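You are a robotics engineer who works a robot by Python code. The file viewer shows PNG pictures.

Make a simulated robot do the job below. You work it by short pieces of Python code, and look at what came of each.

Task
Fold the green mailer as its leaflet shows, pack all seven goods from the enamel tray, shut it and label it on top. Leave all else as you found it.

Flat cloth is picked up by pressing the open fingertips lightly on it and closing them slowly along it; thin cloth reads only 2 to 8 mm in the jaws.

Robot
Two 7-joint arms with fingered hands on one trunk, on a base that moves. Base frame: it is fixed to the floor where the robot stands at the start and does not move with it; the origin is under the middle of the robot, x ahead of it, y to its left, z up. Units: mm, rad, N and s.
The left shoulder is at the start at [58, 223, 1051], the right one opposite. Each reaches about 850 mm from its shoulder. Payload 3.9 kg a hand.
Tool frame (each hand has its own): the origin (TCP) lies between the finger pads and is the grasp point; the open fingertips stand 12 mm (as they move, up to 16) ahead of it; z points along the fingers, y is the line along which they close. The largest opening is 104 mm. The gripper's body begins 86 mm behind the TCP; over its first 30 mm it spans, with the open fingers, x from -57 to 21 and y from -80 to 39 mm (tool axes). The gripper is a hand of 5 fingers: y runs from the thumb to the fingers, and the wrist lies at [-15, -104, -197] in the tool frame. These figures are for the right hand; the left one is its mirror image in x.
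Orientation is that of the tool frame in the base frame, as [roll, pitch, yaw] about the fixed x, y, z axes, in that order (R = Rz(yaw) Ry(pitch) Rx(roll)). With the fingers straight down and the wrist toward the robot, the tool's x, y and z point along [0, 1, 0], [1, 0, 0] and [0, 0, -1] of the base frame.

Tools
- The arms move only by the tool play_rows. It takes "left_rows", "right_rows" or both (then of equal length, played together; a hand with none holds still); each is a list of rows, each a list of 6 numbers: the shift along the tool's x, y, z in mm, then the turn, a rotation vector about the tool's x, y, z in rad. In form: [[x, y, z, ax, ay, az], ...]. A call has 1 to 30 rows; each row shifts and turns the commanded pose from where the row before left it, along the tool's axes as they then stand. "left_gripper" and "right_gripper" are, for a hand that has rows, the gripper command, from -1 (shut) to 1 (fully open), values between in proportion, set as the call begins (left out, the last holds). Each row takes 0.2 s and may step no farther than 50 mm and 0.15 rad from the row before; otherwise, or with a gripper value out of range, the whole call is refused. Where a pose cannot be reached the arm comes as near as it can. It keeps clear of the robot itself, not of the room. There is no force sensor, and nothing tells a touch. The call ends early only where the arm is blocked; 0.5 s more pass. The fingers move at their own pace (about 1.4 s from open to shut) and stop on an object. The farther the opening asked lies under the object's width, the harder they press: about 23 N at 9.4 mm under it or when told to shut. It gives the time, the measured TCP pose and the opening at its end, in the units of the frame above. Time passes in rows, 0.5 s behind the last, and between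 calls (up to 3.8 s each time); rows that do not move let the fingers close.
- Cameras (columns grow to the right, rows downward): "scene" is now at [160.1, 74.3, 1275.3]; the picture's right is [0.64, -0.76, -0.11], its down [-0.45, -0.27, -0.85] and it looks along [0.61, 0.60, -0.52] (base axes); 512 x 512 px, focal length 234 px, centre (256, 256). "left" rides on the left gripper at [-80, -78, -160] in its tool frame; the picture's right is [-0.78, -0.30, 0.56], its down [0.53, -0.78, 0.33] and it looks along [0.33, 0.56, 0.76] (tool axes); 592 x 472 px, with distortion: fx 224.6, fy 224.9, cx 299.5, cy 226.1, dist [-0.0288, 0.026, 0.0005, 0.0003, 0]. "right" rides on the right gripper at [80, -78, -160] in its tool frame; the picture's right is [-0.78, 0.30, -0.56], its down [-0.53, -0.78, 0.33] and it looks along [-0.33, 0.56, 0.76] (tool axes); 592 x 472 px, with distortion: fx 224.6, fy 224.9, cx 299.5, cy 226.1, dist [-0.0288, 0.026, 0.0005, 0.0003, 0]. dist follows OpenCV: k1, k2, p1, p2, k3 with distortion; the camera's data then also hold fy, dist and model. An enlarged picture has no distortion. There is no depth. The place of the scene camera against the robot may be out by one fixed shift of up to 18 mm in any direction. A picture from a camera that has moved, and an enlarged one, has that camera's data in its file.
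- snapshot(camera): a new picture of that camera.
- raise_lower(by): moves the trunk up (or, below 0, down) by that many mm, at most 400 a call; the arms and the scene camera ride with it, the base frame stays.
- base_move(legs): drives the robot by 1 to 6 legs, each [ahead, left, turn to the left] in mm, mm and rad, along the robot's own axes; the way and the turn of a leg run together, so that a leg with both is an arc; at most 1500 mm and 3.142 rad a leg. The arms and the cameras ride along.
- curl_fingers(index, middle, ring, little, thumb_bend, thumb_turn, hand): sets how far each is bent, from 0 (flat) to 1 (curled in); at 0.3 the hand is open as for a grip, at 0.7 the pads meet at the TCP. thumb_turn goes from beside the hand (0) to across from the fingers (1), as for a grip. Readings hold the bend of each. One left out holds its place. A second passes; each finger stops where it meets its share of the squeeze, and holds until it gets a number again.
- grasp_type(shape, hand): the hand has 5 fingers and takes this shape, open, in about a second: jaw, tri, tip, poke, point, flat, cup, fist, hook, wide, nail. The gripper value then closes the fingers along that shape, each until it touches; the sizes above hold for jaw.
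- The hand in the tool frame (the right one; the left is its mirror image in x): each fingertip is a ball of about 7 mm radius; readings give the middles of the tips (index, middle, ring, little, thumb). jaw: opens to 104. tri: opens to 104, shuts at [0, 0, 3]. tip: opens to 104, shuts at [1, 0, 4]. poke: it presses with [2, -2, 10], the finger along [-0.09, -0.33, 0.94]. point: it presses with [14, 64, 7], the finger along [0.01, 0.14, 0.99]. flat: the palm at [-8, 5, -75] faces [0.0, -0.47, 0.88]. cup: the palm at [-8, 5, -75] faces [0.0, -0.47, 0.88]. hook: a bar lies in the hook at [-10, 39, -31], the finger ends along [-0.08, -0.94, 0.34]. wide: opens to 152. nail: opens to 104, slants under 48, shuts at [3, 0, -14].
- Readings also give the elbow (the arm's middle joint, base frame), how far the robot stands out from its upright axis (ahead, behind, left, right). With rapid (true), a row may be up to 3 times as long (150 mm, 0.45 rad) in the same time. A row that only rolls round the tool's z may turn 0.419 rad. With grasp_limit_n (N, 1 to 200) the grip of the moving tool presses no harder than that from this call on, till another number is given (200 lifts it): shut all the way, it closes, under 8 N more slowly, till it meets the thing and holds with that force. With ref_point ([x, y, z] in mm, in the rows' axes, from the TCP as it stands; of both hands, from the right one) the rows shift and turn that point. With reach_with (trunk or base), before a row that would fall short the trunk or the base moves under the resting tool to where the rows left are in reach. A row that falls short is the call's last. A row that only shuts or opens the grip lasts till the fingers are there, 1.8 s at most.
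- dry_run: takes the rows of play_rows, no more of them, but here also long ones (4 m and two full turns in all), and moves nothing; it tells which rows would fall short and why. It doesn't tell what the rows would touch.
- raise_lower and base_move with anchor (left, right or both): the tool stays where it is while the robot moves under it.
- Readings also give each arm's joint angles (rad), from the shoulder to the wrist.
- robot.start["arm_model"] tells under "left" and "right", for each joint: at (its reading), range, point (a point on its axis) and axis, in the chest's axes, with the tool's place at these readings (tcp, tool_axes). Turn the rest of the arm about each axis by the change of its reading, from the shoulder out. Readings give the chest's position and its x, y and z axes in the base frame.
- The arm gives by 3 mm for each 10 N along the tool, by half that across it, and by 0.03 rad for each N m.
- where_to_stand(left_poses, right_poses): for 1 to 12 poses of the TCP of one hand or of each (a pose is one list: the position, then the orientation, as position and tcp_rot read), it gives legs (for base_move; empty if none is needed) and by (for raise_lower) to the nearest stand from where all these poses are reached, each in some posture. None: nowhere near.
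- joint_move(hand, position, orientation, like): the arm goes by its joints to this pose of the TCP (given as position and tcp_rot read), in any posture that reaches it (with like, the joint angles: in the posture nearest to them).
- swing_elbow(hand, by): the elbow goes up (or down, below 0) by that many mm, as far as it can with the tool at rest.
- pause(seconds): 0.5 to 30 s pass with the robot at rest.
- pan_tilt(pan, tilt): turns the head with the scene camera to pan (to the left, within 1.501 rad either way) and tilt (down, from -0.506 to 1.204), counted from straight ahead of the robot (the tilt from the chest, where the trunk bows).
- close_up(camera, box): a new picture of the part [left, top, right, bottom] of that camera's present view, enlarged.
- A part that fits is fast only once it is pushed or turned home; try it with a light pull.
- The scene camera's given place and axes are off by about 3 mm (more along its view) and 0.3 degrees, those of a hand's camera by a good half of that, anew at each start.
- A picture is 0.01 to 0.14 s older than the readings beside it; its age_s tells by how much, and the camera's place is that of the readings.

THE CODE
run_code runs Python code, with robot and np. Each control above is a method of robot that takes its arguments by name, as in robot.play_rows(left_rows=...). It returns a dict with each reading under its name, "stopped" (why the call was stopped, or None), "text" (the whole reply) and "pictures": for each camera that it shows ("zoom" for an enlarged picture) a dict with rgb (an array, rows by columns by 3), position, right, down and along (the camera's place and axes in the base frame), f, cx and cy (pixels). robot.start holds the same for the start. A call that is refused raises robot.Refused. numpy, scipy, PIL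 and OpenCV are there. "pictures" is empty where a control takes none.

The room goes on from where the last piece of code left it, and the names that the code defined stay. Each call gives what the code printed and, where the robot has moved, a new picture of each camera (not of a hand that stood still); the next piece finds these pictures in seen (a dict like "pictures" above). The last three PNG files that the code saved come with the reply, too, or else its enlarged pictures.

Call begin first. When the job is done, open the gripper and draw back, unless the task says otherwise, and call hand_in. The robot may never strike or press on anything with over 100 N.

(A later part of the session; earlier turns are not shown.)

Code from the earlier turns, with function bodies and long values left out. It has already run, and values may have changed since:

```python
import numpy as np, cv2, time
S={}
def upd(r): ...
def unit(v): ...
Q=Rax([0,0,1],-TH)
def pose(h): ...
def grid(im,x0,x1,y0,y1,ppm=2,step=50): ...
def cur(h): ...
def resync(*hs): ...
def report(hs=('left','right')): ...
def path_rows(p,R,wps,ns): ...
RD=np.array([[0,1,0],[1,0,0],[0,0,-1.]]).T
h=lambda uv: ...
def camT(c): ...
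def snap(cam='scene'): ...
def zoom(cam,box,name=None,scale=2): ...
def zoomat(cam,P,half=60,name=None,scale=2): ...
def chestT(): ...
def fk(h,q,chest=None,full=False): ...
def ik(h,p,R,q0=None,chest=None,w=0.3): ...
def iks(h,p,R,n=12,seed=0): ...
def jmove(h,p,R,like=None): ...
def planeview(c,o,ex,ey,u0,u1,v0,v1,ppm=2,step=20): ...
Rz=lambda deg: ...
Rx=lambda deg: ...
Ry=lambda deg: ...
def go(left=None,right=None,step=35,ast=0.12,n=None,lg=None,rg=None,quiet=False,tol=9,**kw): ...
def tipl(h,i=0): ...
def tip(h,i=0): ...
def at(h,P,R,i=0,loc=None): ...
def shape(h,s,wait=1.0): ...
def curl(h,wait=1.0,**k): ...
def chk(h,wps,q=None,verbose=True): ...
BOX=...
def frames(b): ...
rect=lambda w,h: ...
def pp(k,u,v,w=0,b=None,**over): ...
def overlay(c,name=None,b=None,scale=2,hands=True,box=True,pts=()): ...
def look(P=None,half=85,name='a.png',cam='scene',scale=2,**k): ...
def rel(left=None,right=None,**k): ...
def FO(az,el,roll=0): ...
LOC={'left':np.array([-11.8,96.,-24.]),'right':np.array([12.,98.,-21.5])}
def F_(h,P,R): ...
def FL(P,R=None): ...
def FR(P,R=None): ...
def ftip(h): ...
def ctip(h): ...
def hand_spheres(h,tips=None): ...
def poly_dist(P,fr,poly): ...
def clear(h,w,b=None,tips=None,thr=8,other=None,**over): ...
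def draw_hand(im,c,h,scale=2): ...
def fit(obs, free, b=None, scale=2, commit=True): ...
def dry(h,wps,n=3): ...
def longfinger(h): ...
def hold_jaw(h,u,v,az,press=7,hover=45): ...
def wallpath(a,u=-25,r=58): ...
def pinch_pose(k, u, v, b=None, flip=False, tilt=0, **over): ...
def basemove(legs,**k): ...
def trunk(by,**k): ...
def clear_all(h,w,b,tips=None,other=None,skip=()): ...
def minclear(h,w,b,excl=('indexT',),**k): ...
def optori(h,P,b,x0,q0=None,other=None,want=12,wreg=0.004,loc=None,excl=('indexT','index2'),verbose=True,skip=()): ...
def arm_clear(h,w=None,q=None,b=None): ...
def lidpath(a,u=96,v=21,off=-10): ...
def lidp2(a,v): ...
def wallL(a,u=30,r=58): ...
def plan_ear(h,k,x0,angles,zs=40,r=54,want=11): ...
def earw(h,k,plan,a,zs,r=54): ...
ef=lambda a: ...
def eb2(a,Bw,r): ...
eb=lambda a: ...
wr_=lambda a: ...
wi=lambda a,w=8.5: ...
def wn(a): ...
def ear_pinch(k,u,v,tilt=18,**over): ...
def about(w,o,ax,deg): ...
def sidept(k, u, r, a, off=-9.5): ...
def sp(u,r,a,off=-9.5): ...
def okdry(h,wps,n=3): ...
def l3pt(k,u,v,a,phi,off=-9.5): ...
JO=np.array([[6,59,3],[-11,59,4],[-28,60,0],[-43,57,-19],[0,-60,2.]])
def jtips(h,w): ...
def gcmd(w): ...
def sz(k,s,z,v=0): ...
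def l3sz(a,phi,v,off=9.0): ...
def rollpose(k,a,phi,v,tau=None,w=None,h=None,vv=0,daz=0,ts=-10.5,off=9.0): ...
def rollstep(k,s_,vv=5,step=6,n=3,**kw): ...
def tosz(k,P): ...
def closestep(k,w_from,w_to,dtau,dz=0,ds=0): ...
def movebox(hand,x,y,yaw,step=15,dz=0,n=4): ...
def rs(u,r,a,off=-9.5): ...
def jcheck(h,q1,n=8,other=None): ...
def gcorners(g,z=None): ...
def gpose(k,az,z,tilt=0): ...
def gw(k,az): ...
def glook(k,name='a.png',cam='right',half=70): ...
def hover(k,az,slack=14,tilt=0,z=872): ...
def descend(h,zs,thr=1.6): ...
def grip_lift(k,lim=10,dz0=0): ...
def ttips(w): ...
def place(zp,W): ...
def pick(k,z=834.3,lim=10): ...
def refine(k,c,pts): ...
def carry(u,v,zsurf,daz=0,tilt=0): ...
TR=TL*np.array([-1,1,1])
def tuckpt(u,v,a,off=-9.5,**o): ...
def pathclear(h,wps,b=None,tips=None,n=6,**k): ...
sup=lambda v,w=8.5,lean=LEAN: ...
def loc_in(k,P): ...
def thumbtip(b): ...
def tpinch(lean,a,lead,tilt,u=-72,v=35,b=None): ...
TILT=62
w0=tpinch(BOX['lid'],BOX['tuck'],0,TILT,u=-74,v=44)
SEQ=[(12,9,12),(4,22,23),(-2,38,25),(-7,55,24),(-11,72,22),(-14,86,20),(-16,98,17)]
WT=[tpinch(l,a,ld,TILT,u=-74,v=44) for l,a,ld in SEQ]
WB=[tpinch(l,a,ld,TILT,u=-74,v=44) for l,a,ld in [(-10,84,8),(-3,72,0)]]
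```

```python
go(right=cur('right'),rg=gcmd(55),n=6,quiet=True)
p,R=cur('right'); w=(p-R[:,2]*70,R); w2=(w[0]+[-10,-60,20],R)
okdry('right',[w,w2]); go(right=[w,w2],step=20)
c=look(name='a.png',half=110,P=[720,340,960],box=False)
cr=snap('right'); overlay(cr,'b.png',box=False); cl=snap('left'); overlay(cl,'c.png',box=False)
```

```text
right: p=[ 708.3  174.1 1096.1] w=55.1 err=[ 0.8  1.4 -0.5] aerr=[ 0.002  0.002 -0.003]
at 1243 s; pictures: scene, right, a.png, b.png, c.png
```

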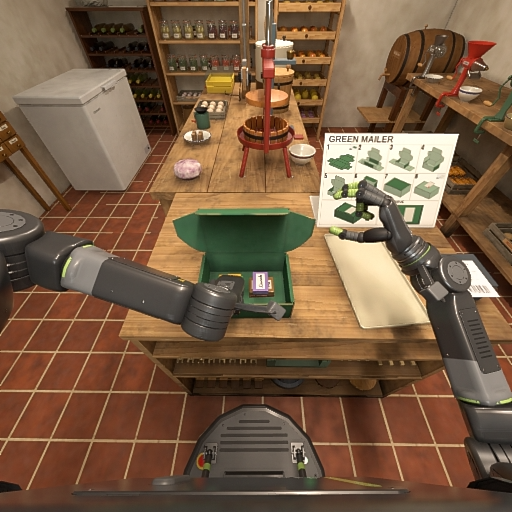

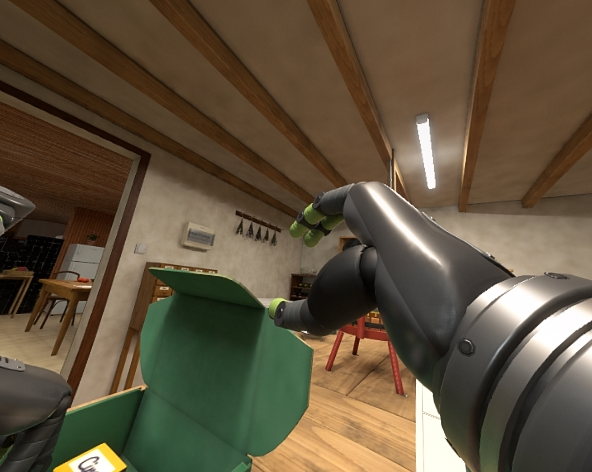

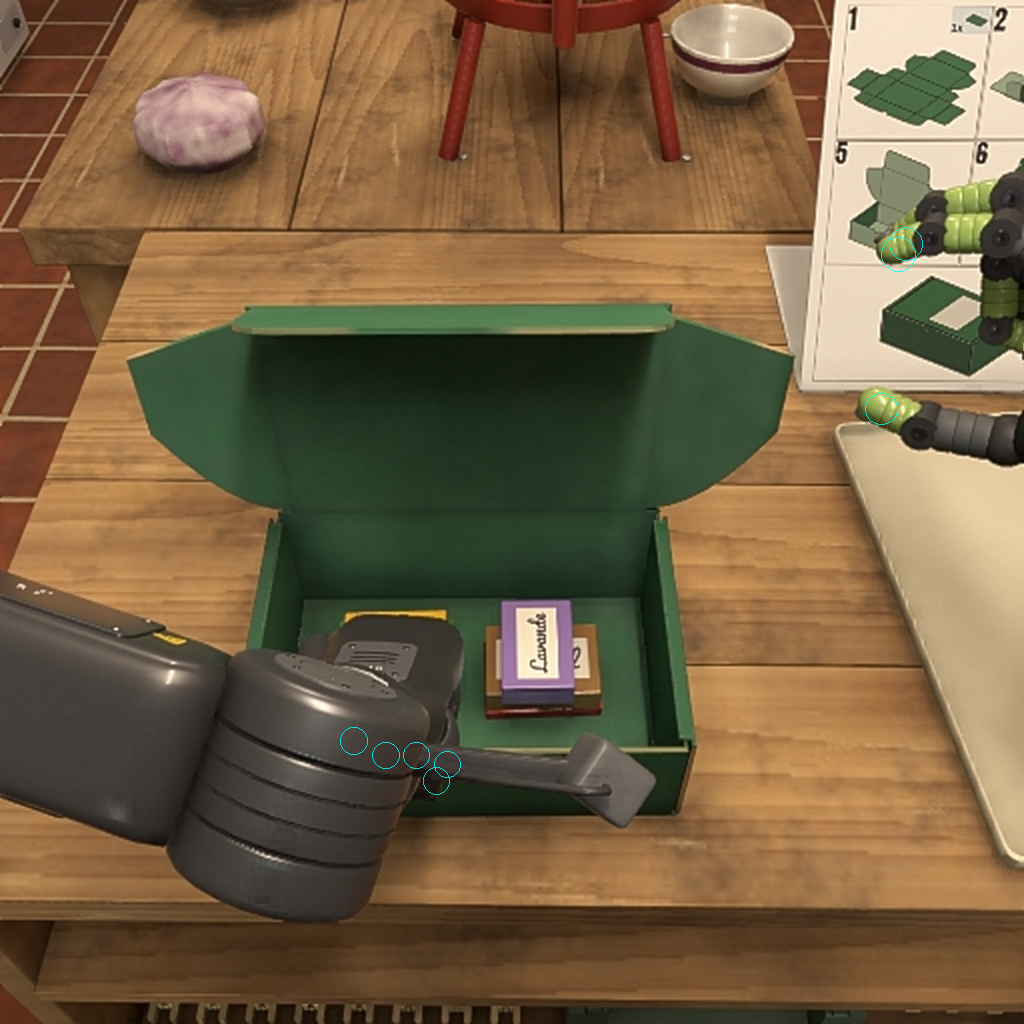

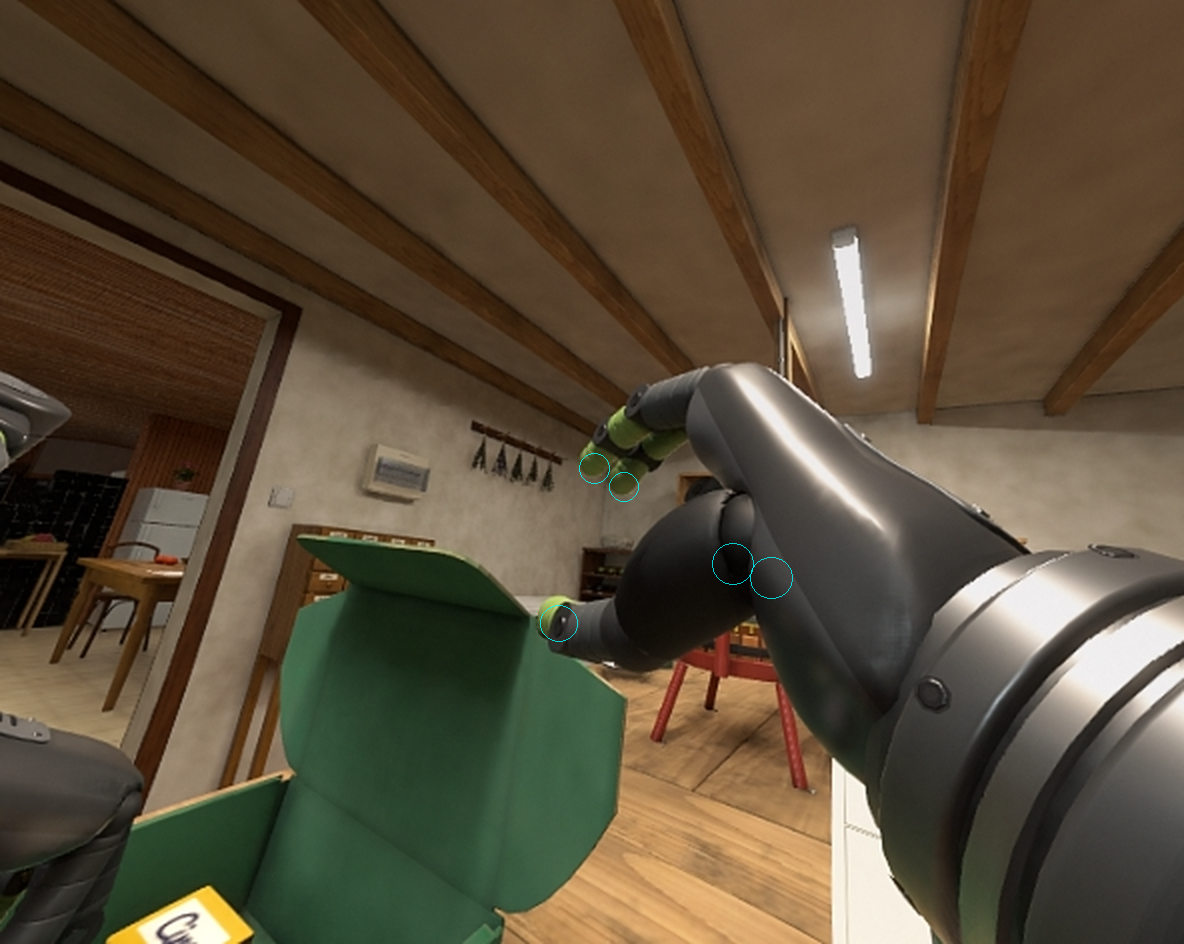

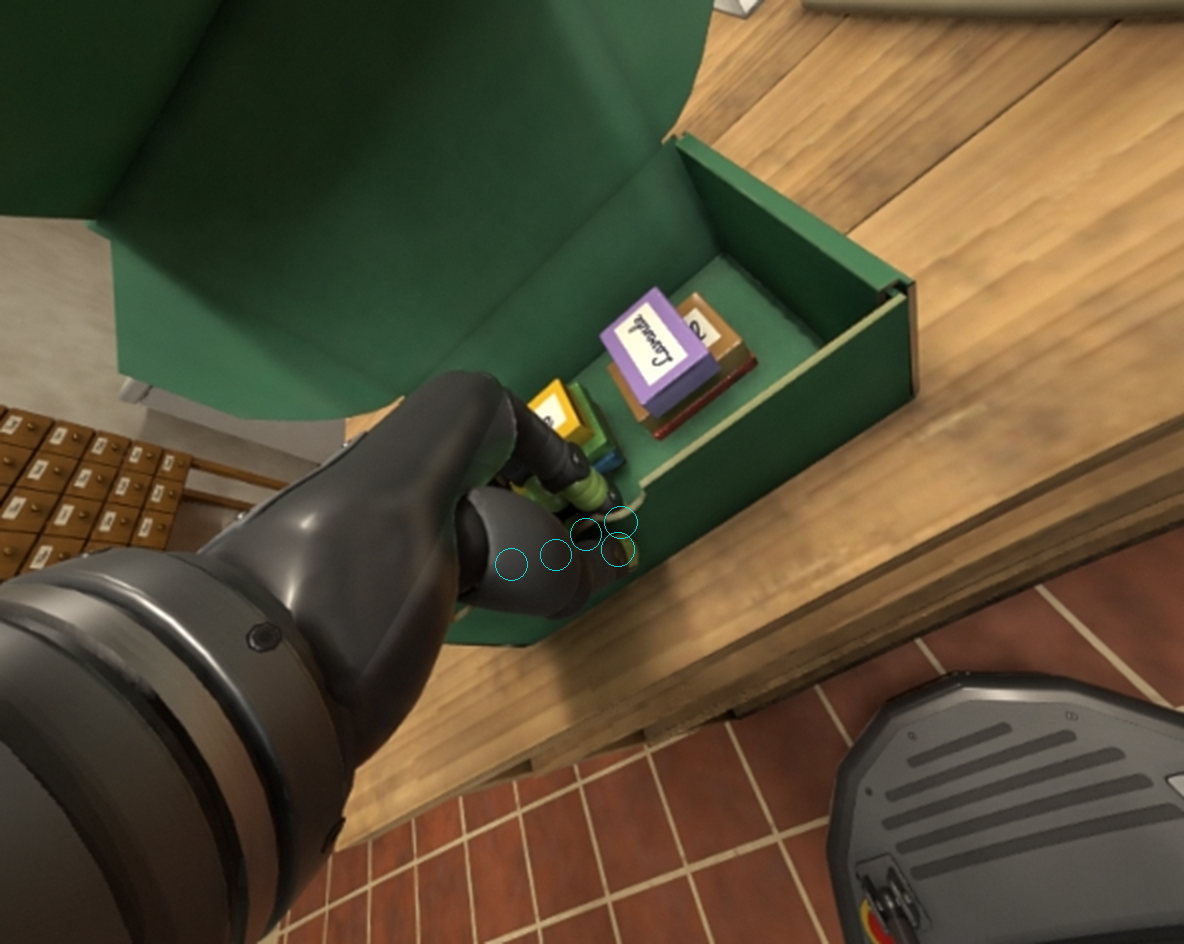

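```python
obs=[(c,(128,358),'WL',119,68.5),(c,(794,356),'WR',119,68.5),(c,(691,749),'F',-116.2,78.5),(c,(678,813),'base',-117,-77.2),(c,(246,307),'lid',107.5,148.5),(c,(671,304),'lid',-107.5,148.5),(c,(236,327),'tuck',97,67),(c,(668,325),'tuck',-97,67),(c,(666,517),'R',78,78.5),(c,(270,520),'L',78,78.5),
(cr,(302,539),'tuck',97,67),(cr,(466,561),'tuck',-97,67),(cr,(626,701),'WR',119,68.5),(cr,(617,812),'WR',65,68.5)]
fit(obs,['x','y','yaw','lid','tuck'])
def wingpush(k,a,az,el=10,roll=80,u=80,s=18,pre=0,lid=None,vface=50):
    h='right' if k=='WR' else 'left'; sg=1 if k=='WR' else -1
    b=dict(BOX,**{k:a}); 
    if lid is not None: b['lid']=lid
    R=FO(sg*az+BOX['yaw'],el,sg*roll); f=Rz(sg*az+BOX['yaw'])@Ry(el)@np.array([1.,0,0]); no=Rz(sg*az+BOX['yaw'])@np.array([0,-sg,0.])
    if a<90-az: P=pp(k,u,68.5,0,b=b)+s*f+(8.5-pre)*no
    else: P=pp(k,u-3,vface,-8.5+pre,b=b)
    return at(h,P,R,loc=LOC[h]),b
SW=[(0,30,-14),(0,30,1),(12,30,3),(25,30,3),(40,30,2),(55,30,1),(70,36,1),(84,44,1),(97,50,1)]
q=None
for a,az,pre in SW:
    w,b=wingpush('WR',a,az,pre=pre,lid=2); q,e=ik('right',*w,q)
    print(a,w[0].round(),'%.1f'%e,q.round(2),minclear('right',w,b,tips=TR,excl=('indexT','index2'),other=pose('left')))
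```

```text
{'x': 692.63, 'y': 367.72, 'yaw': 0.78, 'lid': -2.7, 'tuck': 63.22} res mm [1.  1.8 0.8 1.7 2.4 1.8 1.5 0.8 0.7 0.9 1.7 2.2 0.6 4.2]
0 [710. 216. 960.] 0.0 [ 0.13  0.75 -0.37  1.94  1.4  -0.43  0.78] [(25.2, 'WR:index1'), (72.4, 'lid:thumbT'), (83.8, 'R2:ring1')]
0 [702. 229. 960.] 0.0 [ 0.11  0.72 -0.37  1.97  1.3  -0.44  0.85] [(17.3, 'WR:index1'), (65.5, 'lid:thumbT'), (72.7, 'R2:ring1')]
12 [687. 232. 961.] 0.0 [ 0.06  0.73 -0.35  2.02  1.25 -0.43  0.89] [(16.7, 'WR:index1'), (70.0, 'R2:ring1'), (70.0, 'R:ring1')]
25 [672. 236. 961.] 0.0 [ 0.01  0.72 -0.33  2.07  1.2  -0.44  0.92] [(16.7, 'WR:index1'), (66.1, 'R2:ring1'), (66.1, 'R:ring1')]
40 [657. 245. 961.] 0.0 [-0.04  0.7  -0.31  2.12  1.12 -0.45  0.96] [(17.0, 'WR:index1'), (59.3, 'R2:ring1'), (59.3, 'R:ring1')]
55 [646. 257. 961.] 0.0 [-0.08  0.65 -0.3   2.16  1.04 -0.48  1.  ] [(17.3, 'WR:index1'), (50.7, 'R2:ring1'), (50.7, 'R:ring1')]
70 [635. 260. 961.] 0.0 [-0.03  0.73 -0.34  2.13  1.29 -0.47  0.81] [(21.0, 'WR:index1'), (47.9, 'R2:ring1'), (47.9, 'R:ring1')]
84 [628. 258. 961.] 0.0 [ 0.01  0.72 -0.31  2.06  1.59 -0.61  0.53] [(28.4, 'WR:index1'), (47.4, 'R2:ring1'), (47.4, 'R:ring1')]
97 [626. 259. 961.] 0.0 [ 0.06  0.7  -0.31  1.99  1.71 -0.73  0.41] [(34.9, 'WR:index1'), (45.2, 'R2:ring1'), (45.2, 'R:ring1')]
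at 1243 s; pictures: none, as the robot has not moved
```

```python
SW=[(0,34,-16),(0,34,1),(12,34,3),(25,34,3),(40,34,2),(54,34,1),(70,38,1),(84,44,1),(97,50,1)]
LD=[-2.7,-2.7,-1,0,0,0,0,0,0]
WW=[wingpush('WR',a,az,pre=pre,lid=l)[0] for (a,az,pre),l in zip(SW,LD)]
stage=(WW[0][0]+[-25,-60,20],WW[0][1])
pathclear('right',[stage,WW[0]],tips=TR,other=pose('left')); okdry('right',[stage]+WW,n=2)
go(right=stage,step=30,rg=1)
longfinger('right')
go(left=(cur('left')[0]+[0,0,-2],None),n=2)
go(right=WW[0],step=20); print(S['right_joint angles'])
c=look(name='a.png',half=110,P=[720,320,960]); overlay(snap('right'),'b.png')
```

```text
right [(62.2, 'WR:indexT'), (17.6, 'WR:index2')]
right: p=[688.4 149.3 980.5] w=97.7 err=[-2.7 -0.1  0.4] aerr=[-0.003 -0.001  0.   ]
right [[10.1, 78.2, -7.6], [-10.2, -7.8, -56.8], [-24.3, -9.9, -62.1], [-37.7, -8.7, -67.0], [18.0, 31.1, -27.2]]
left: p=[617.4 382.3 877.7] w=0.0 err=[1.7 0.8 3.4] aerr=[-0.003 -0.005  0.004]
right: p=[713.5 208.9 960.1] w=43.2 err=[-2.7 -0.5 -0. ] aerr=[0.002 0.    0.001]
[0.447, 1.023, -0.833, 1.866, 2.19, -0.188, 0.218]
at 1252 s; pictures: scene, right, a.png, b.png
```

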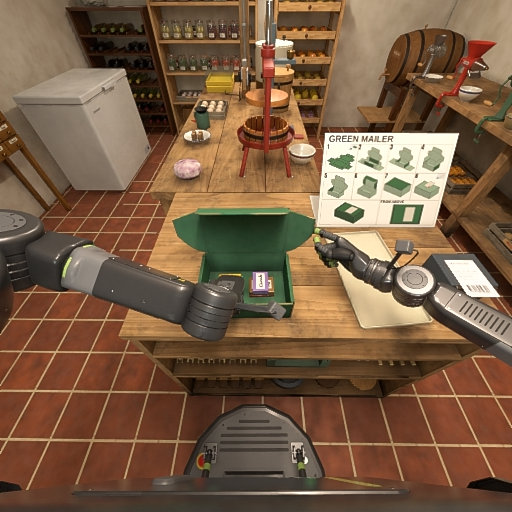

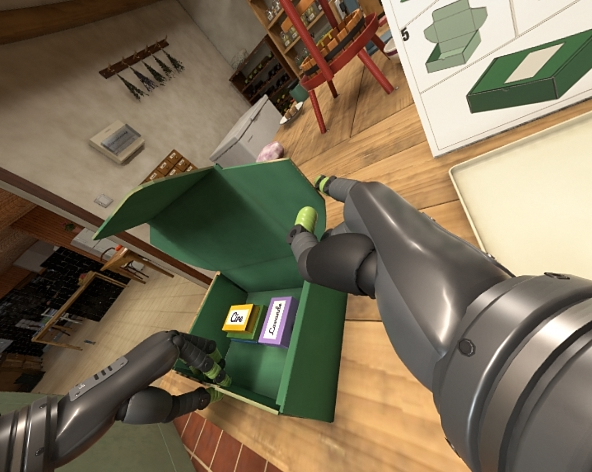

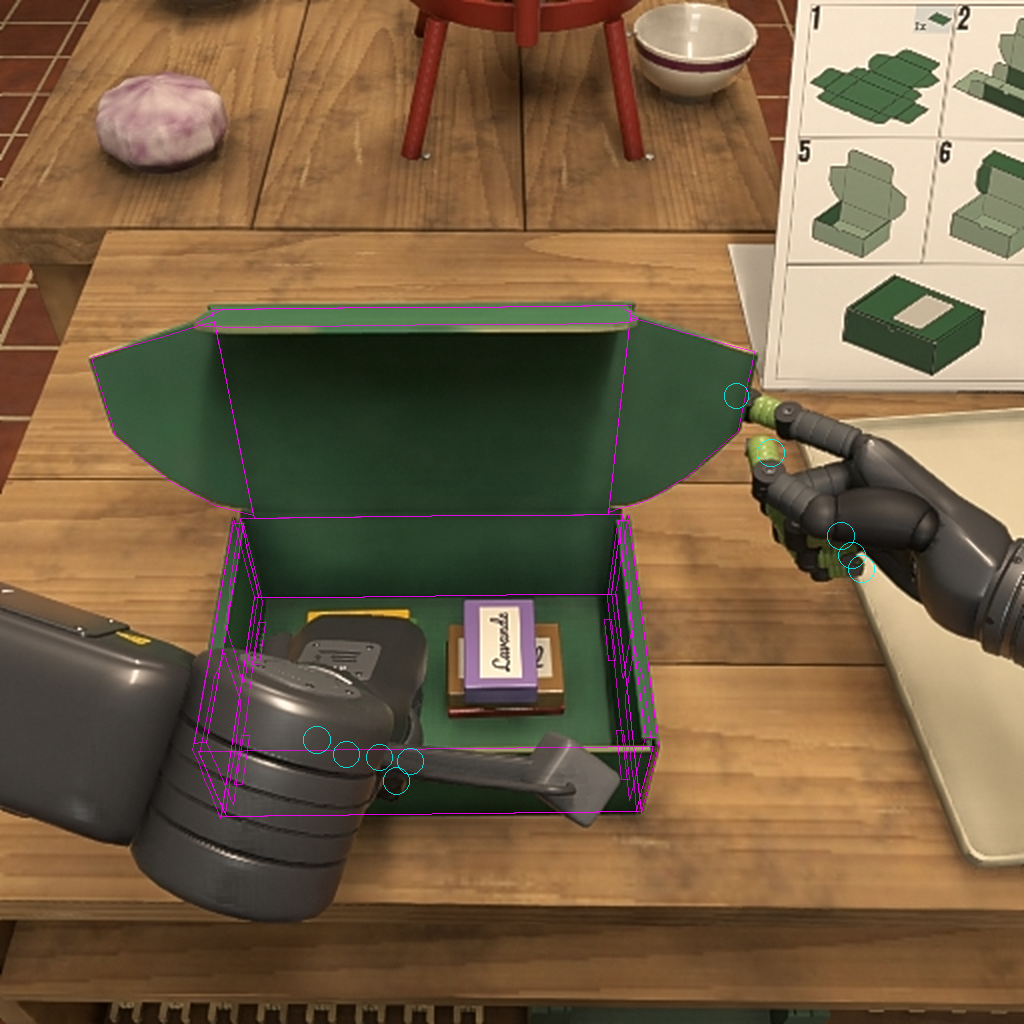

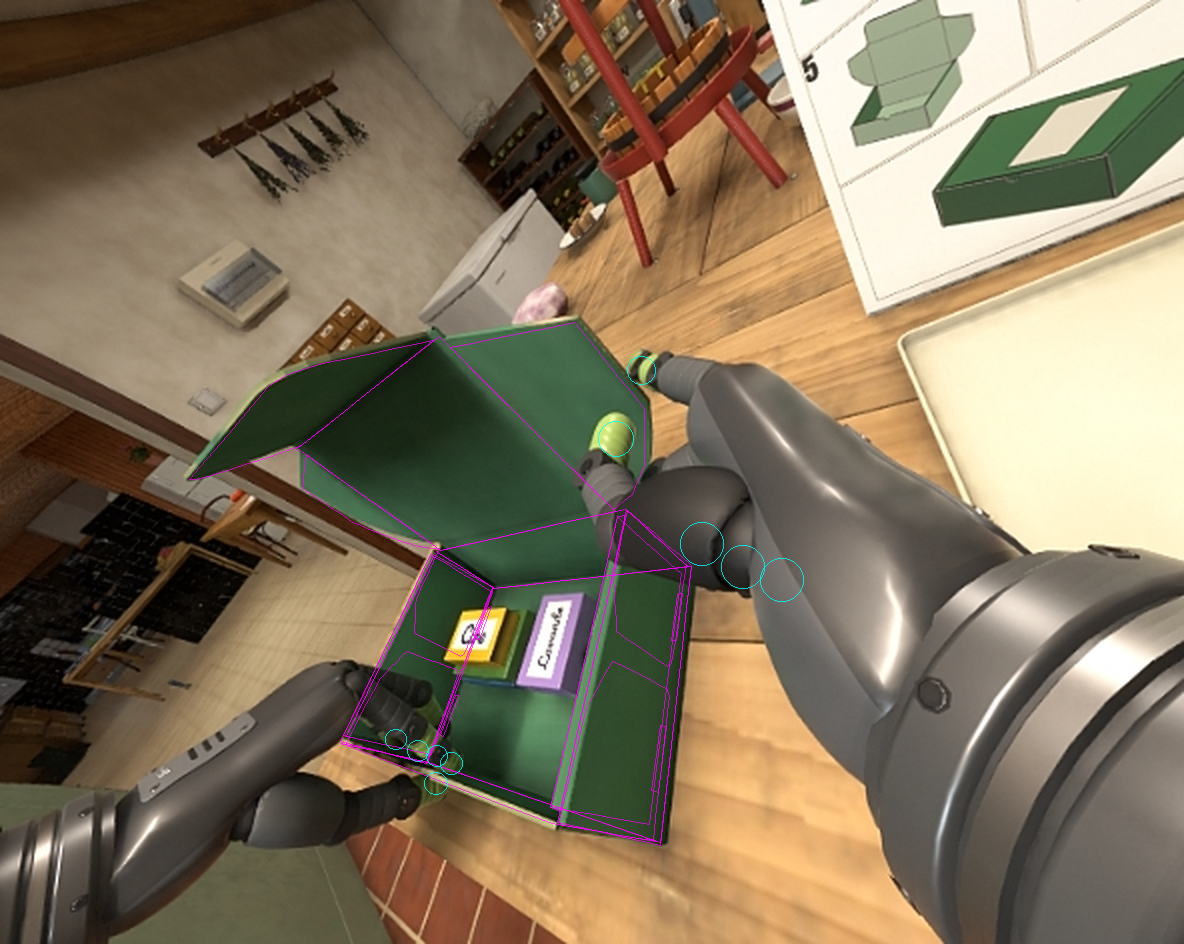

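```python
print(S['right_fingertips'][0],S['right_bend'])
curl('right',index=0,wait=1.0); print(S['right_fingertips'][0],S['right_bend'])
print(Q@np.array(S['right_elbow']))
upd(robot.swing_elbow(hand='right',by=-100)); print(S['right_joint angles'],Q@np.array(S['right_elbow'])); report(('right',))
print(loc_in('WR',tip('right')))
```

```text
[11.4, 86.9, -13.8] [0.07, 1.0, 1.0, 1.0, 0.99, 0.87]
[11.9, 95.1, -23.6] [0.0, 1.0, 1.0, 1.0, 0.99, 0.87]
[ 356.178 -152.611 1050.6  ]
[0.12, 0.639, -0.22, 1.866, 1.545, -0.644, 0.56] [313.934 -70.877 950.2  ]
right: p=[713.3 209.2 960.4] w=50.5 err=[-2.9 -0.2  0.3] aerr=[ 0.001  0.003 -0.   ]
[ 79.1  78.7 -24.9]
at 1256 s; pictures: scene, right
```

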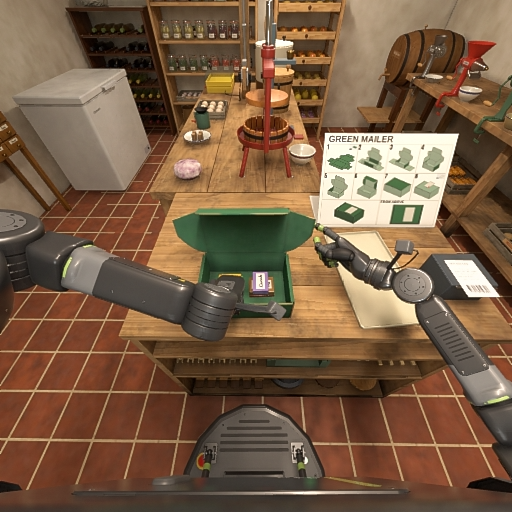

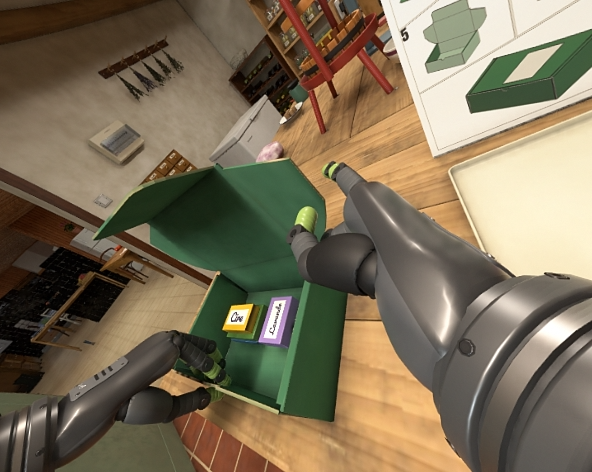

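```python
WW=[(p+[3,0,0],R) for p,R in WW]
okdry('right',WW[1:],n=2)
go(right=WW[1:5],step=5); print(S['right_fingertips'][0],S['right_joint angles'])
BOX.update(WR=40,lid=0)
c=look(name='a.png',half=110,P=[720,320,960]); cr=snap('right'); overlay(cr,'b.png')
```

```text
right: p=[659.7 238.9 963.1] w=51.2 err=[-1.2 -0.6  0.9] aerr=[ 0.004  0.002 -0.002]
[13.7, 97.2, -26.3] [-0.038, 0.654, -0.225, 2.07, 1.365, -0.564, 0.719]
at 1260 s; pictures: scene, right, a.png, b.png
```

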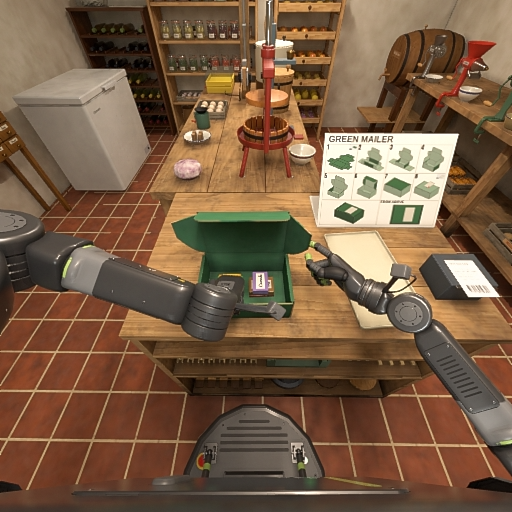

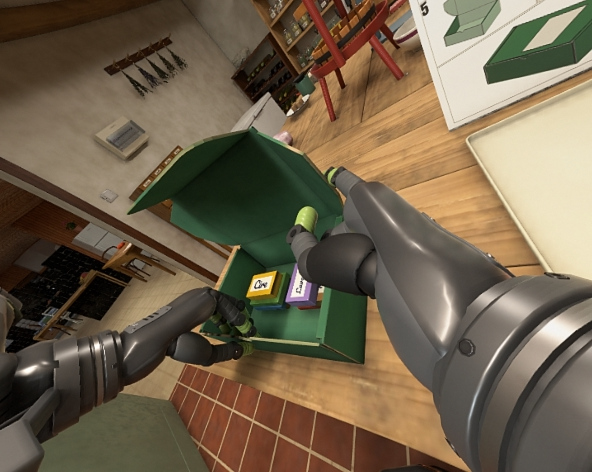

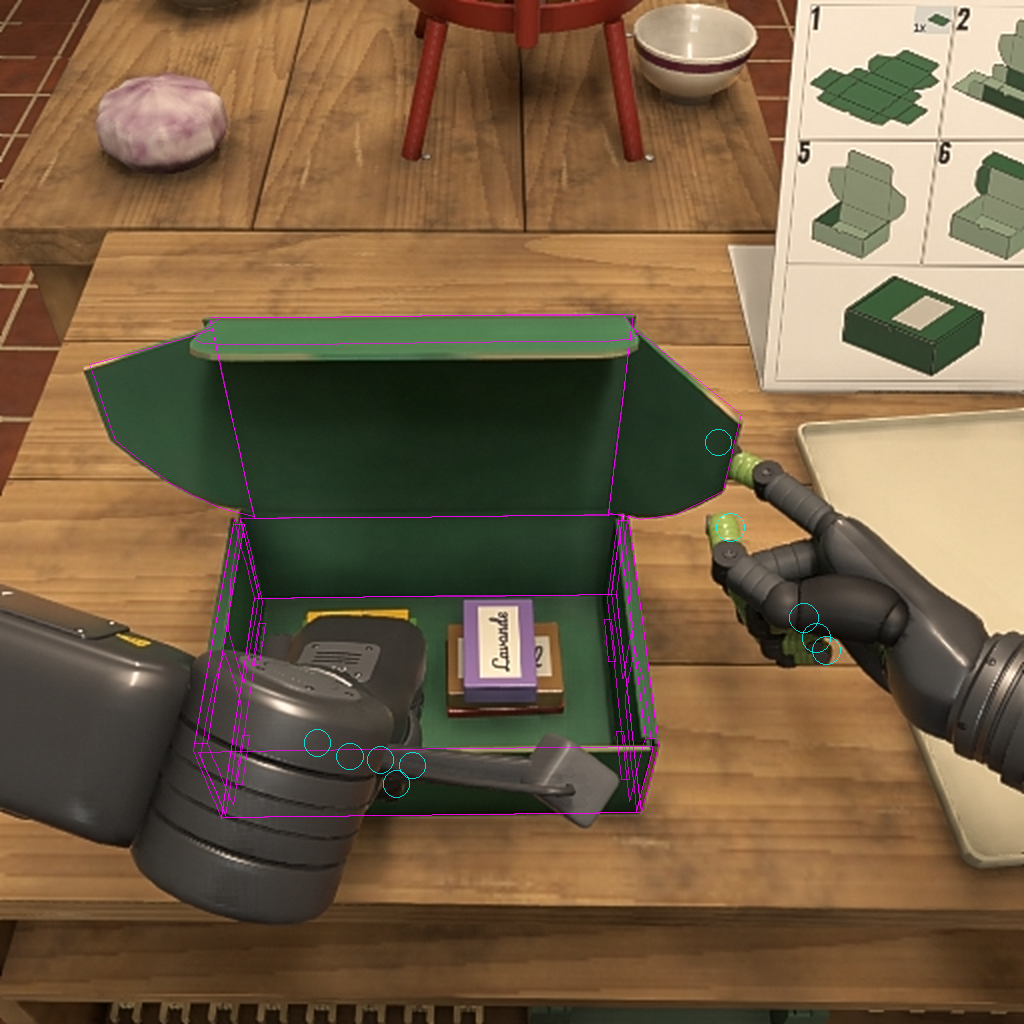

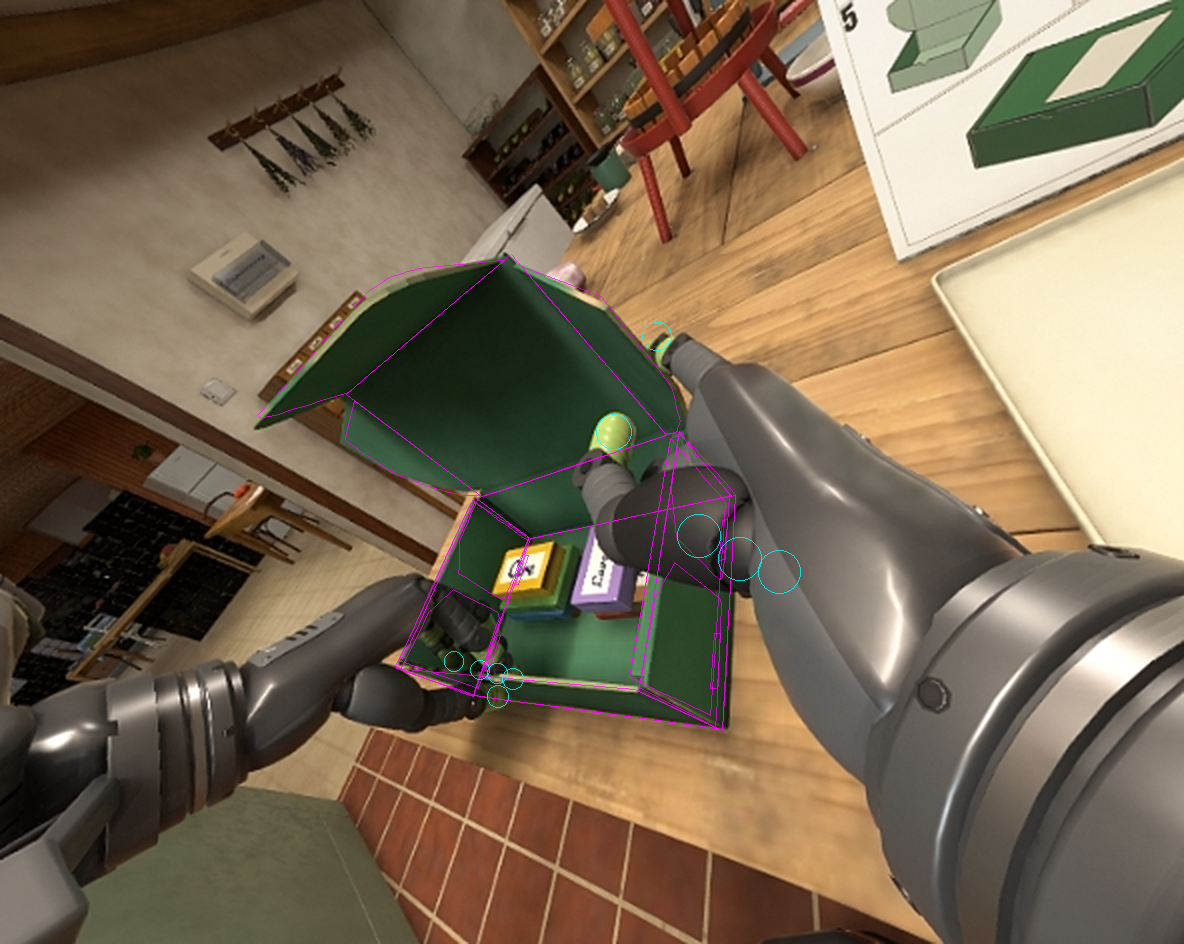

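```python
go(right=WW[5:],step=6,ast=0.06); print(S['right_fingertips'][0],S['right_joint angles'])
BOX.update(WR=97,lid=0)
c=look(name='a.png',half=110,P=[720,320,960]); cr=snap('right'); overlay(cr,'b.png')
W=[wingpush('WR',a,50,pre=0,lid=0)[0] for a in (80,62,45)]
go(right=W,step=12)
BOX.update(WR=63)
c2=look(name='c.png',half=110,P=[720,320,960])
```

```text
right: p=[630.6 258.5 963.3] w=51.5 err=[-1.1 -0.2  0.7] aerr=[ 0.001 -0.003 -0.006]
[5.0, 95.8, -25.5] [0.063, 0.679, -0.281, 1.99, 1.7, -0.759, 0.415]
right: p=[648.8 219.6 962.4] w=53.5 err=[-1.6  0.7  0.7] aerr=[ 0.     0.001 -0.002]
at 1265 s; pictures: scene, right, a.png, b.png, c.png
```

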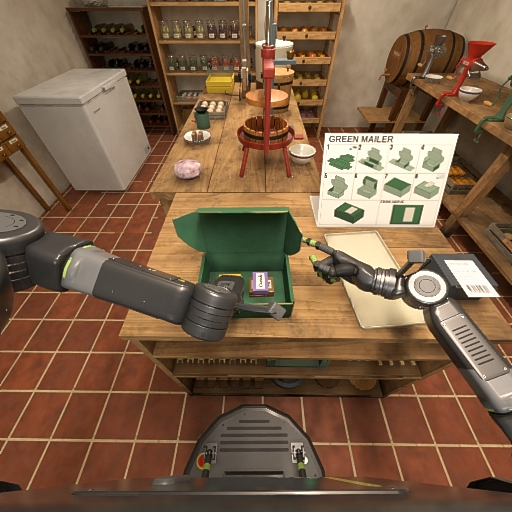

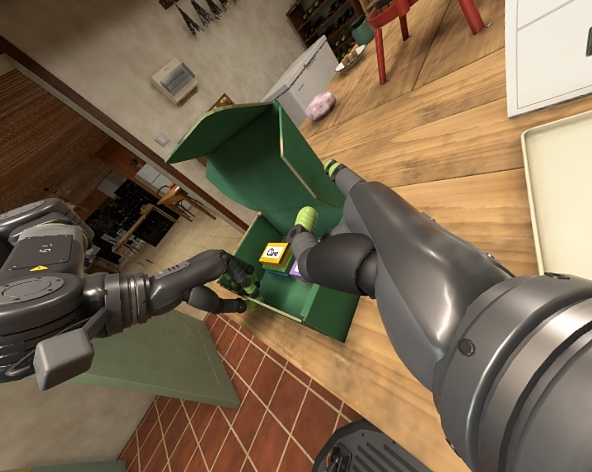

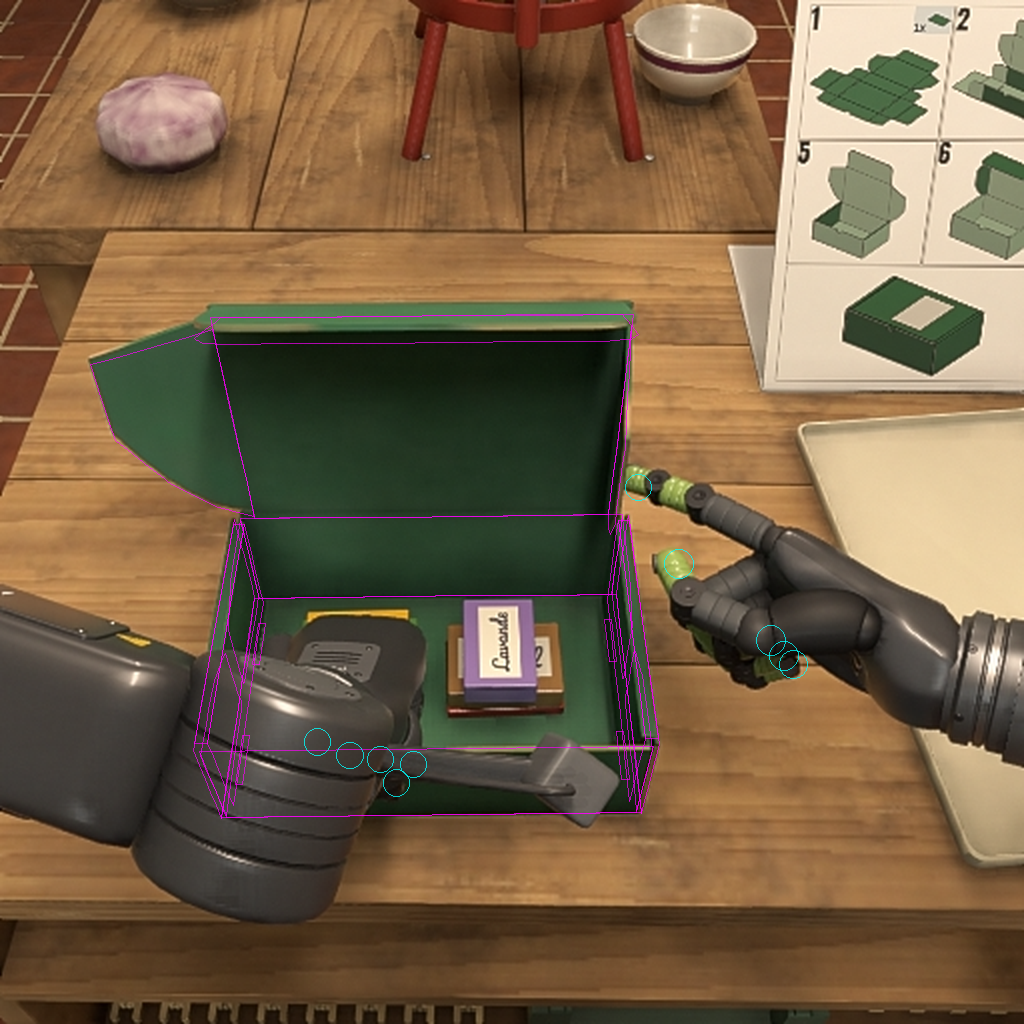

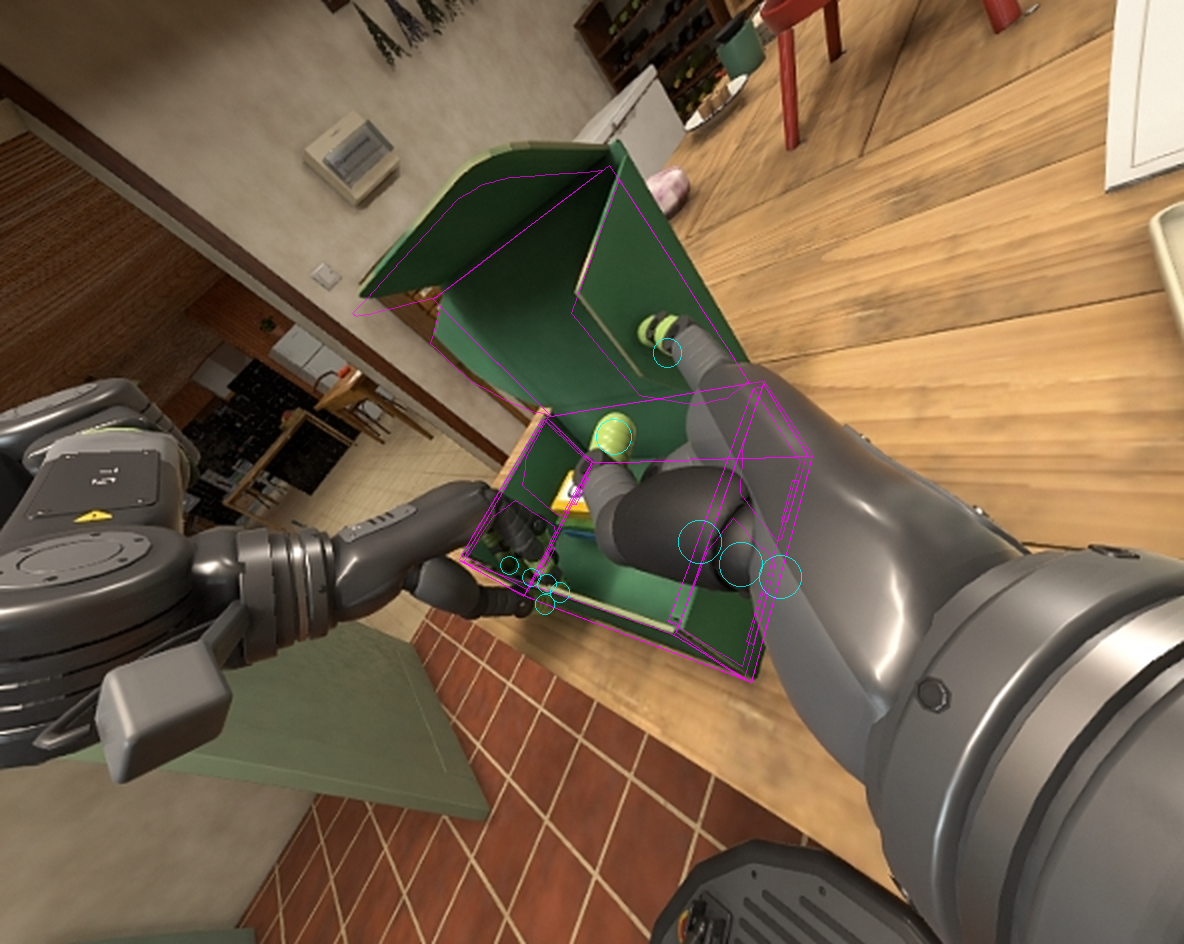

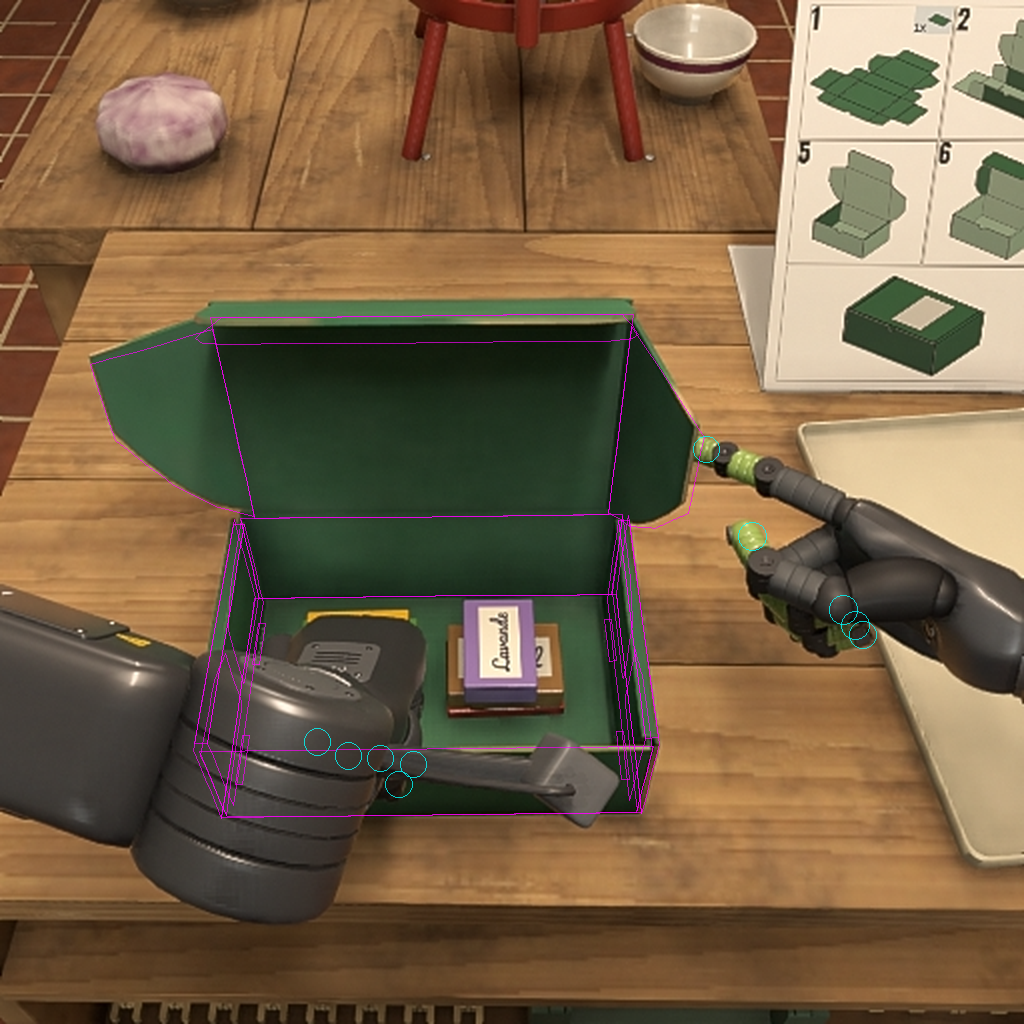

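```python
BOX.update(WR=65,lid=-3)
p,R=cur('right'); wr1=(p+[-30,-50,30],R)
go(left=(cur('left')[0]+[0,0,4],None),right=wr1,step=25)
go(left=cur('left'),lg=gcmd(40),n=5,quiet=True)
p,R=cur('left'); w1=(p+[0,10,80],R)
WL_=[wingpush('WL',a,az,pre=pre,lid=l)[0] for (a,az,pre),l in zip(SW,LD)]
stageL=(WL_[0][0]+[-25,50,20],WL_[0][1])
w2=(np.array([635,500,975.]),Rz(-20)@RD)
pathclear('left',[w1,w2,stageL],tips=JO*[-1,1,1]); print(dry('left',[w1,w2,stageL]+WL_,n=2)); q=chk('left',[w1,w2,stageL]+WL_[::2])
```

```text
left: p=[616.  383.3 876.8] w=0.0 err=[ 0.4  1.7 -1.5] aerr=[-0.003 -0.001  0.004]
right: p=[618.8 170.2 990.5] w=50.8 err=[-1.5  1.3 -1.2] aerr=[ 0.     0.001 -0.002]
left [(43.8, 'F:index2'), (61.4, 'L2:middleT'), (37.1, 'WL:indexT')]
every row is in reach
left [616. 392. 958.] err 0.0 [ 1.55  0.52 -1.77  2.31  0.74 -1.56  1.79] margin 0.20 elbow [ 560.  709. 1200.]
left [635. 500. 975.] err 0.0 [ 1.64  1.03 -1.8   2.35  0.87 -1.1   1.17] margin 0.16 elbow [ 451.  835. 1220.]
left [687. 577. 980.] err 0.0 [ 1.45  1.36 -2.08  1.86  0.76  0.45  1.91] margin 0.49 elbow [ 350.  880. 1192.]
left [712. 527. 960.] err 0.0 [ 1.29  1.2  -1.93  1.82  1.01  0.38  1.66] margin 0.64 elbow [ 392.  863. 1167.]
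left [685. 509. 961.] err 0.0 [ 1.2   1.24 -1.86  1.94  1.18  0.34  1.44] margin 0.58 elbow [ 378.  868. 1162.]
left [654. 495. 962.] err 0.0 [ 1.13  1.28 -1.82  2.05  1.37  0.33  1.19] margin 0.47 elbow [ 364.  872. 1160.]
left [634. 477. 962.] err 0.0 [ 1.14  1.27 -1.85  2.08  1.29  0.33  1.24] margin 0.43 elbow [ 367.  871. 1160.]
left [626. 475. 963.] err 0.0 [ 1.5   1.18 -2.22  1.96  0.79  0.48  1.77] margin 0.34 elbow [ 403.  861. 1189.]
at 1268 s; pictures: scene, right, left
```

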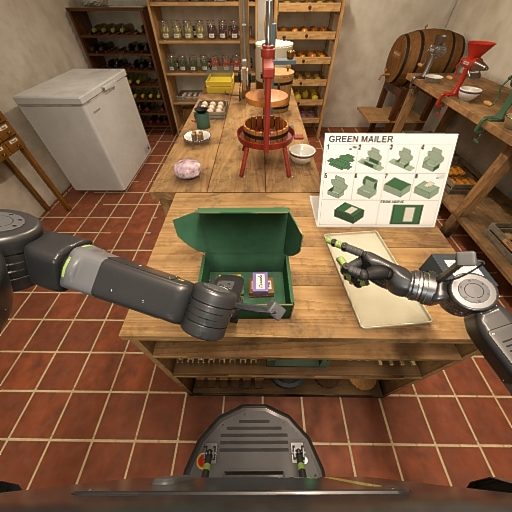

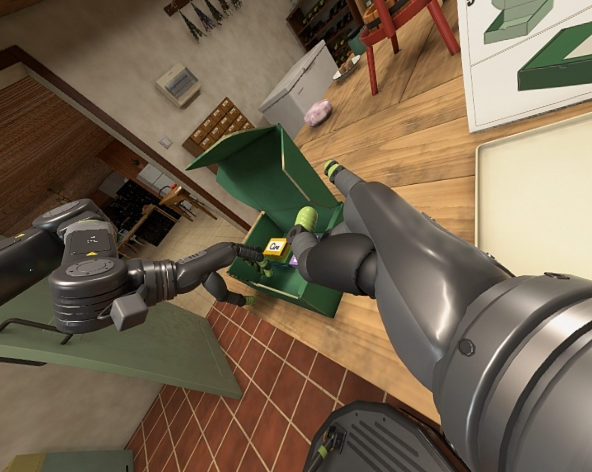

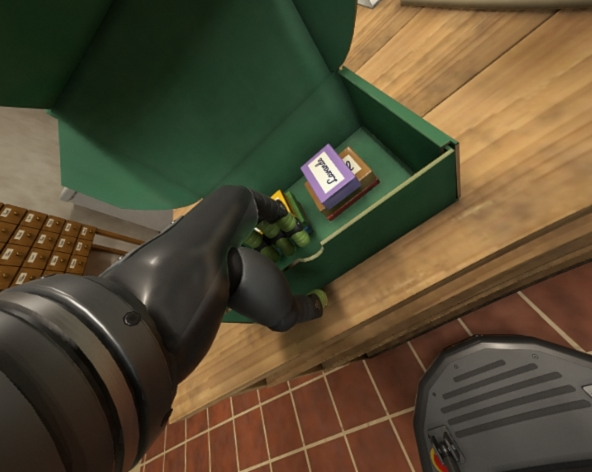

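```python
go(left=[w1,w2],step=30); go(left=w2,lg=1,n=4,quiet=True)
ez=S['left_elbow'][2]; upd(robot.swing_elbow(hand='left',by=float(940-ez))); print(S['left_joint angles'],Q@np.array(S['left_elbow']))
okdry('left',[stageL]); go(left=stageL,step=30); longfinger('left'); print(S['left_joint angles'],Q@np.array(S['left_elbow']))
shape('right','jaw',1.5)
wp=pinch_pose('F',-18,57); wp=(wp[0]+[-1,0,0],wp[1]); up=(wp[0]+[0,0,80],wp[1])
pathclear('right',[up],other=pose('left')); okdry('right',[up,wp])
go(right=up,step=30,rg=gcmd(40)); print(S['right_fingertips'],S['right_joint angles'])
print(S['left_fingertips'])
c=look(name='a.png',half=110,P=[720,380,940])
```

```text
left: p=[635.  501.1 972.6] w=40.8 err=[-0.   1.1 -2.4] aerr=[-0.003 -0.002  0.004]
[0.419, 0.407, -0.293, 2.358, 0.534, -1.881, 0.332] [404.519 692.994 943.1  ]
left: p=[687.4 578.6 978.6] w=98.0 err=[ 0.6  1.9 -1.5] aerr=[-0.006  0.005 -0.002]
left [[-10.1, 78.4, -6.4], [10.0, -7.1, -58.2], [25.0, -10.0, -62.5], [37.3, -10.3, -67.0], [-16.8, 30.9, -27.2]]
[0.103, 0.227, 0.463, 1.861, 1.405, -1.374, 0.414] [313.044 649.14  898.   ]
right [(35.8, 'WR:middleT')]
right: p=[611.7 350.6 958.4] w=41.2 err=[-0.6  2.  -0.4] aerr=[-0.004  0.001 -0.003]
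[[6.4, 27.2, 4.7], [-11.1, 26.8, 3.8], [-27.8, 27.6, 0.1], [-42.8, 29.9, -11.5], [1.0, -28.4, 3.3]] [0.983, 0.255, -1.26, 2.196, 0.403, -2.009, 1.417]
[[-12.6, 95.6, -24.3], [10.0, -7.1, -58.2], [25.0, -10.0, -62.5], [37.3, -10.3, -67.0], [-16.8, 30.9, -27.2]]
at 1292 s; pictures: scene, right, left, a.png
```

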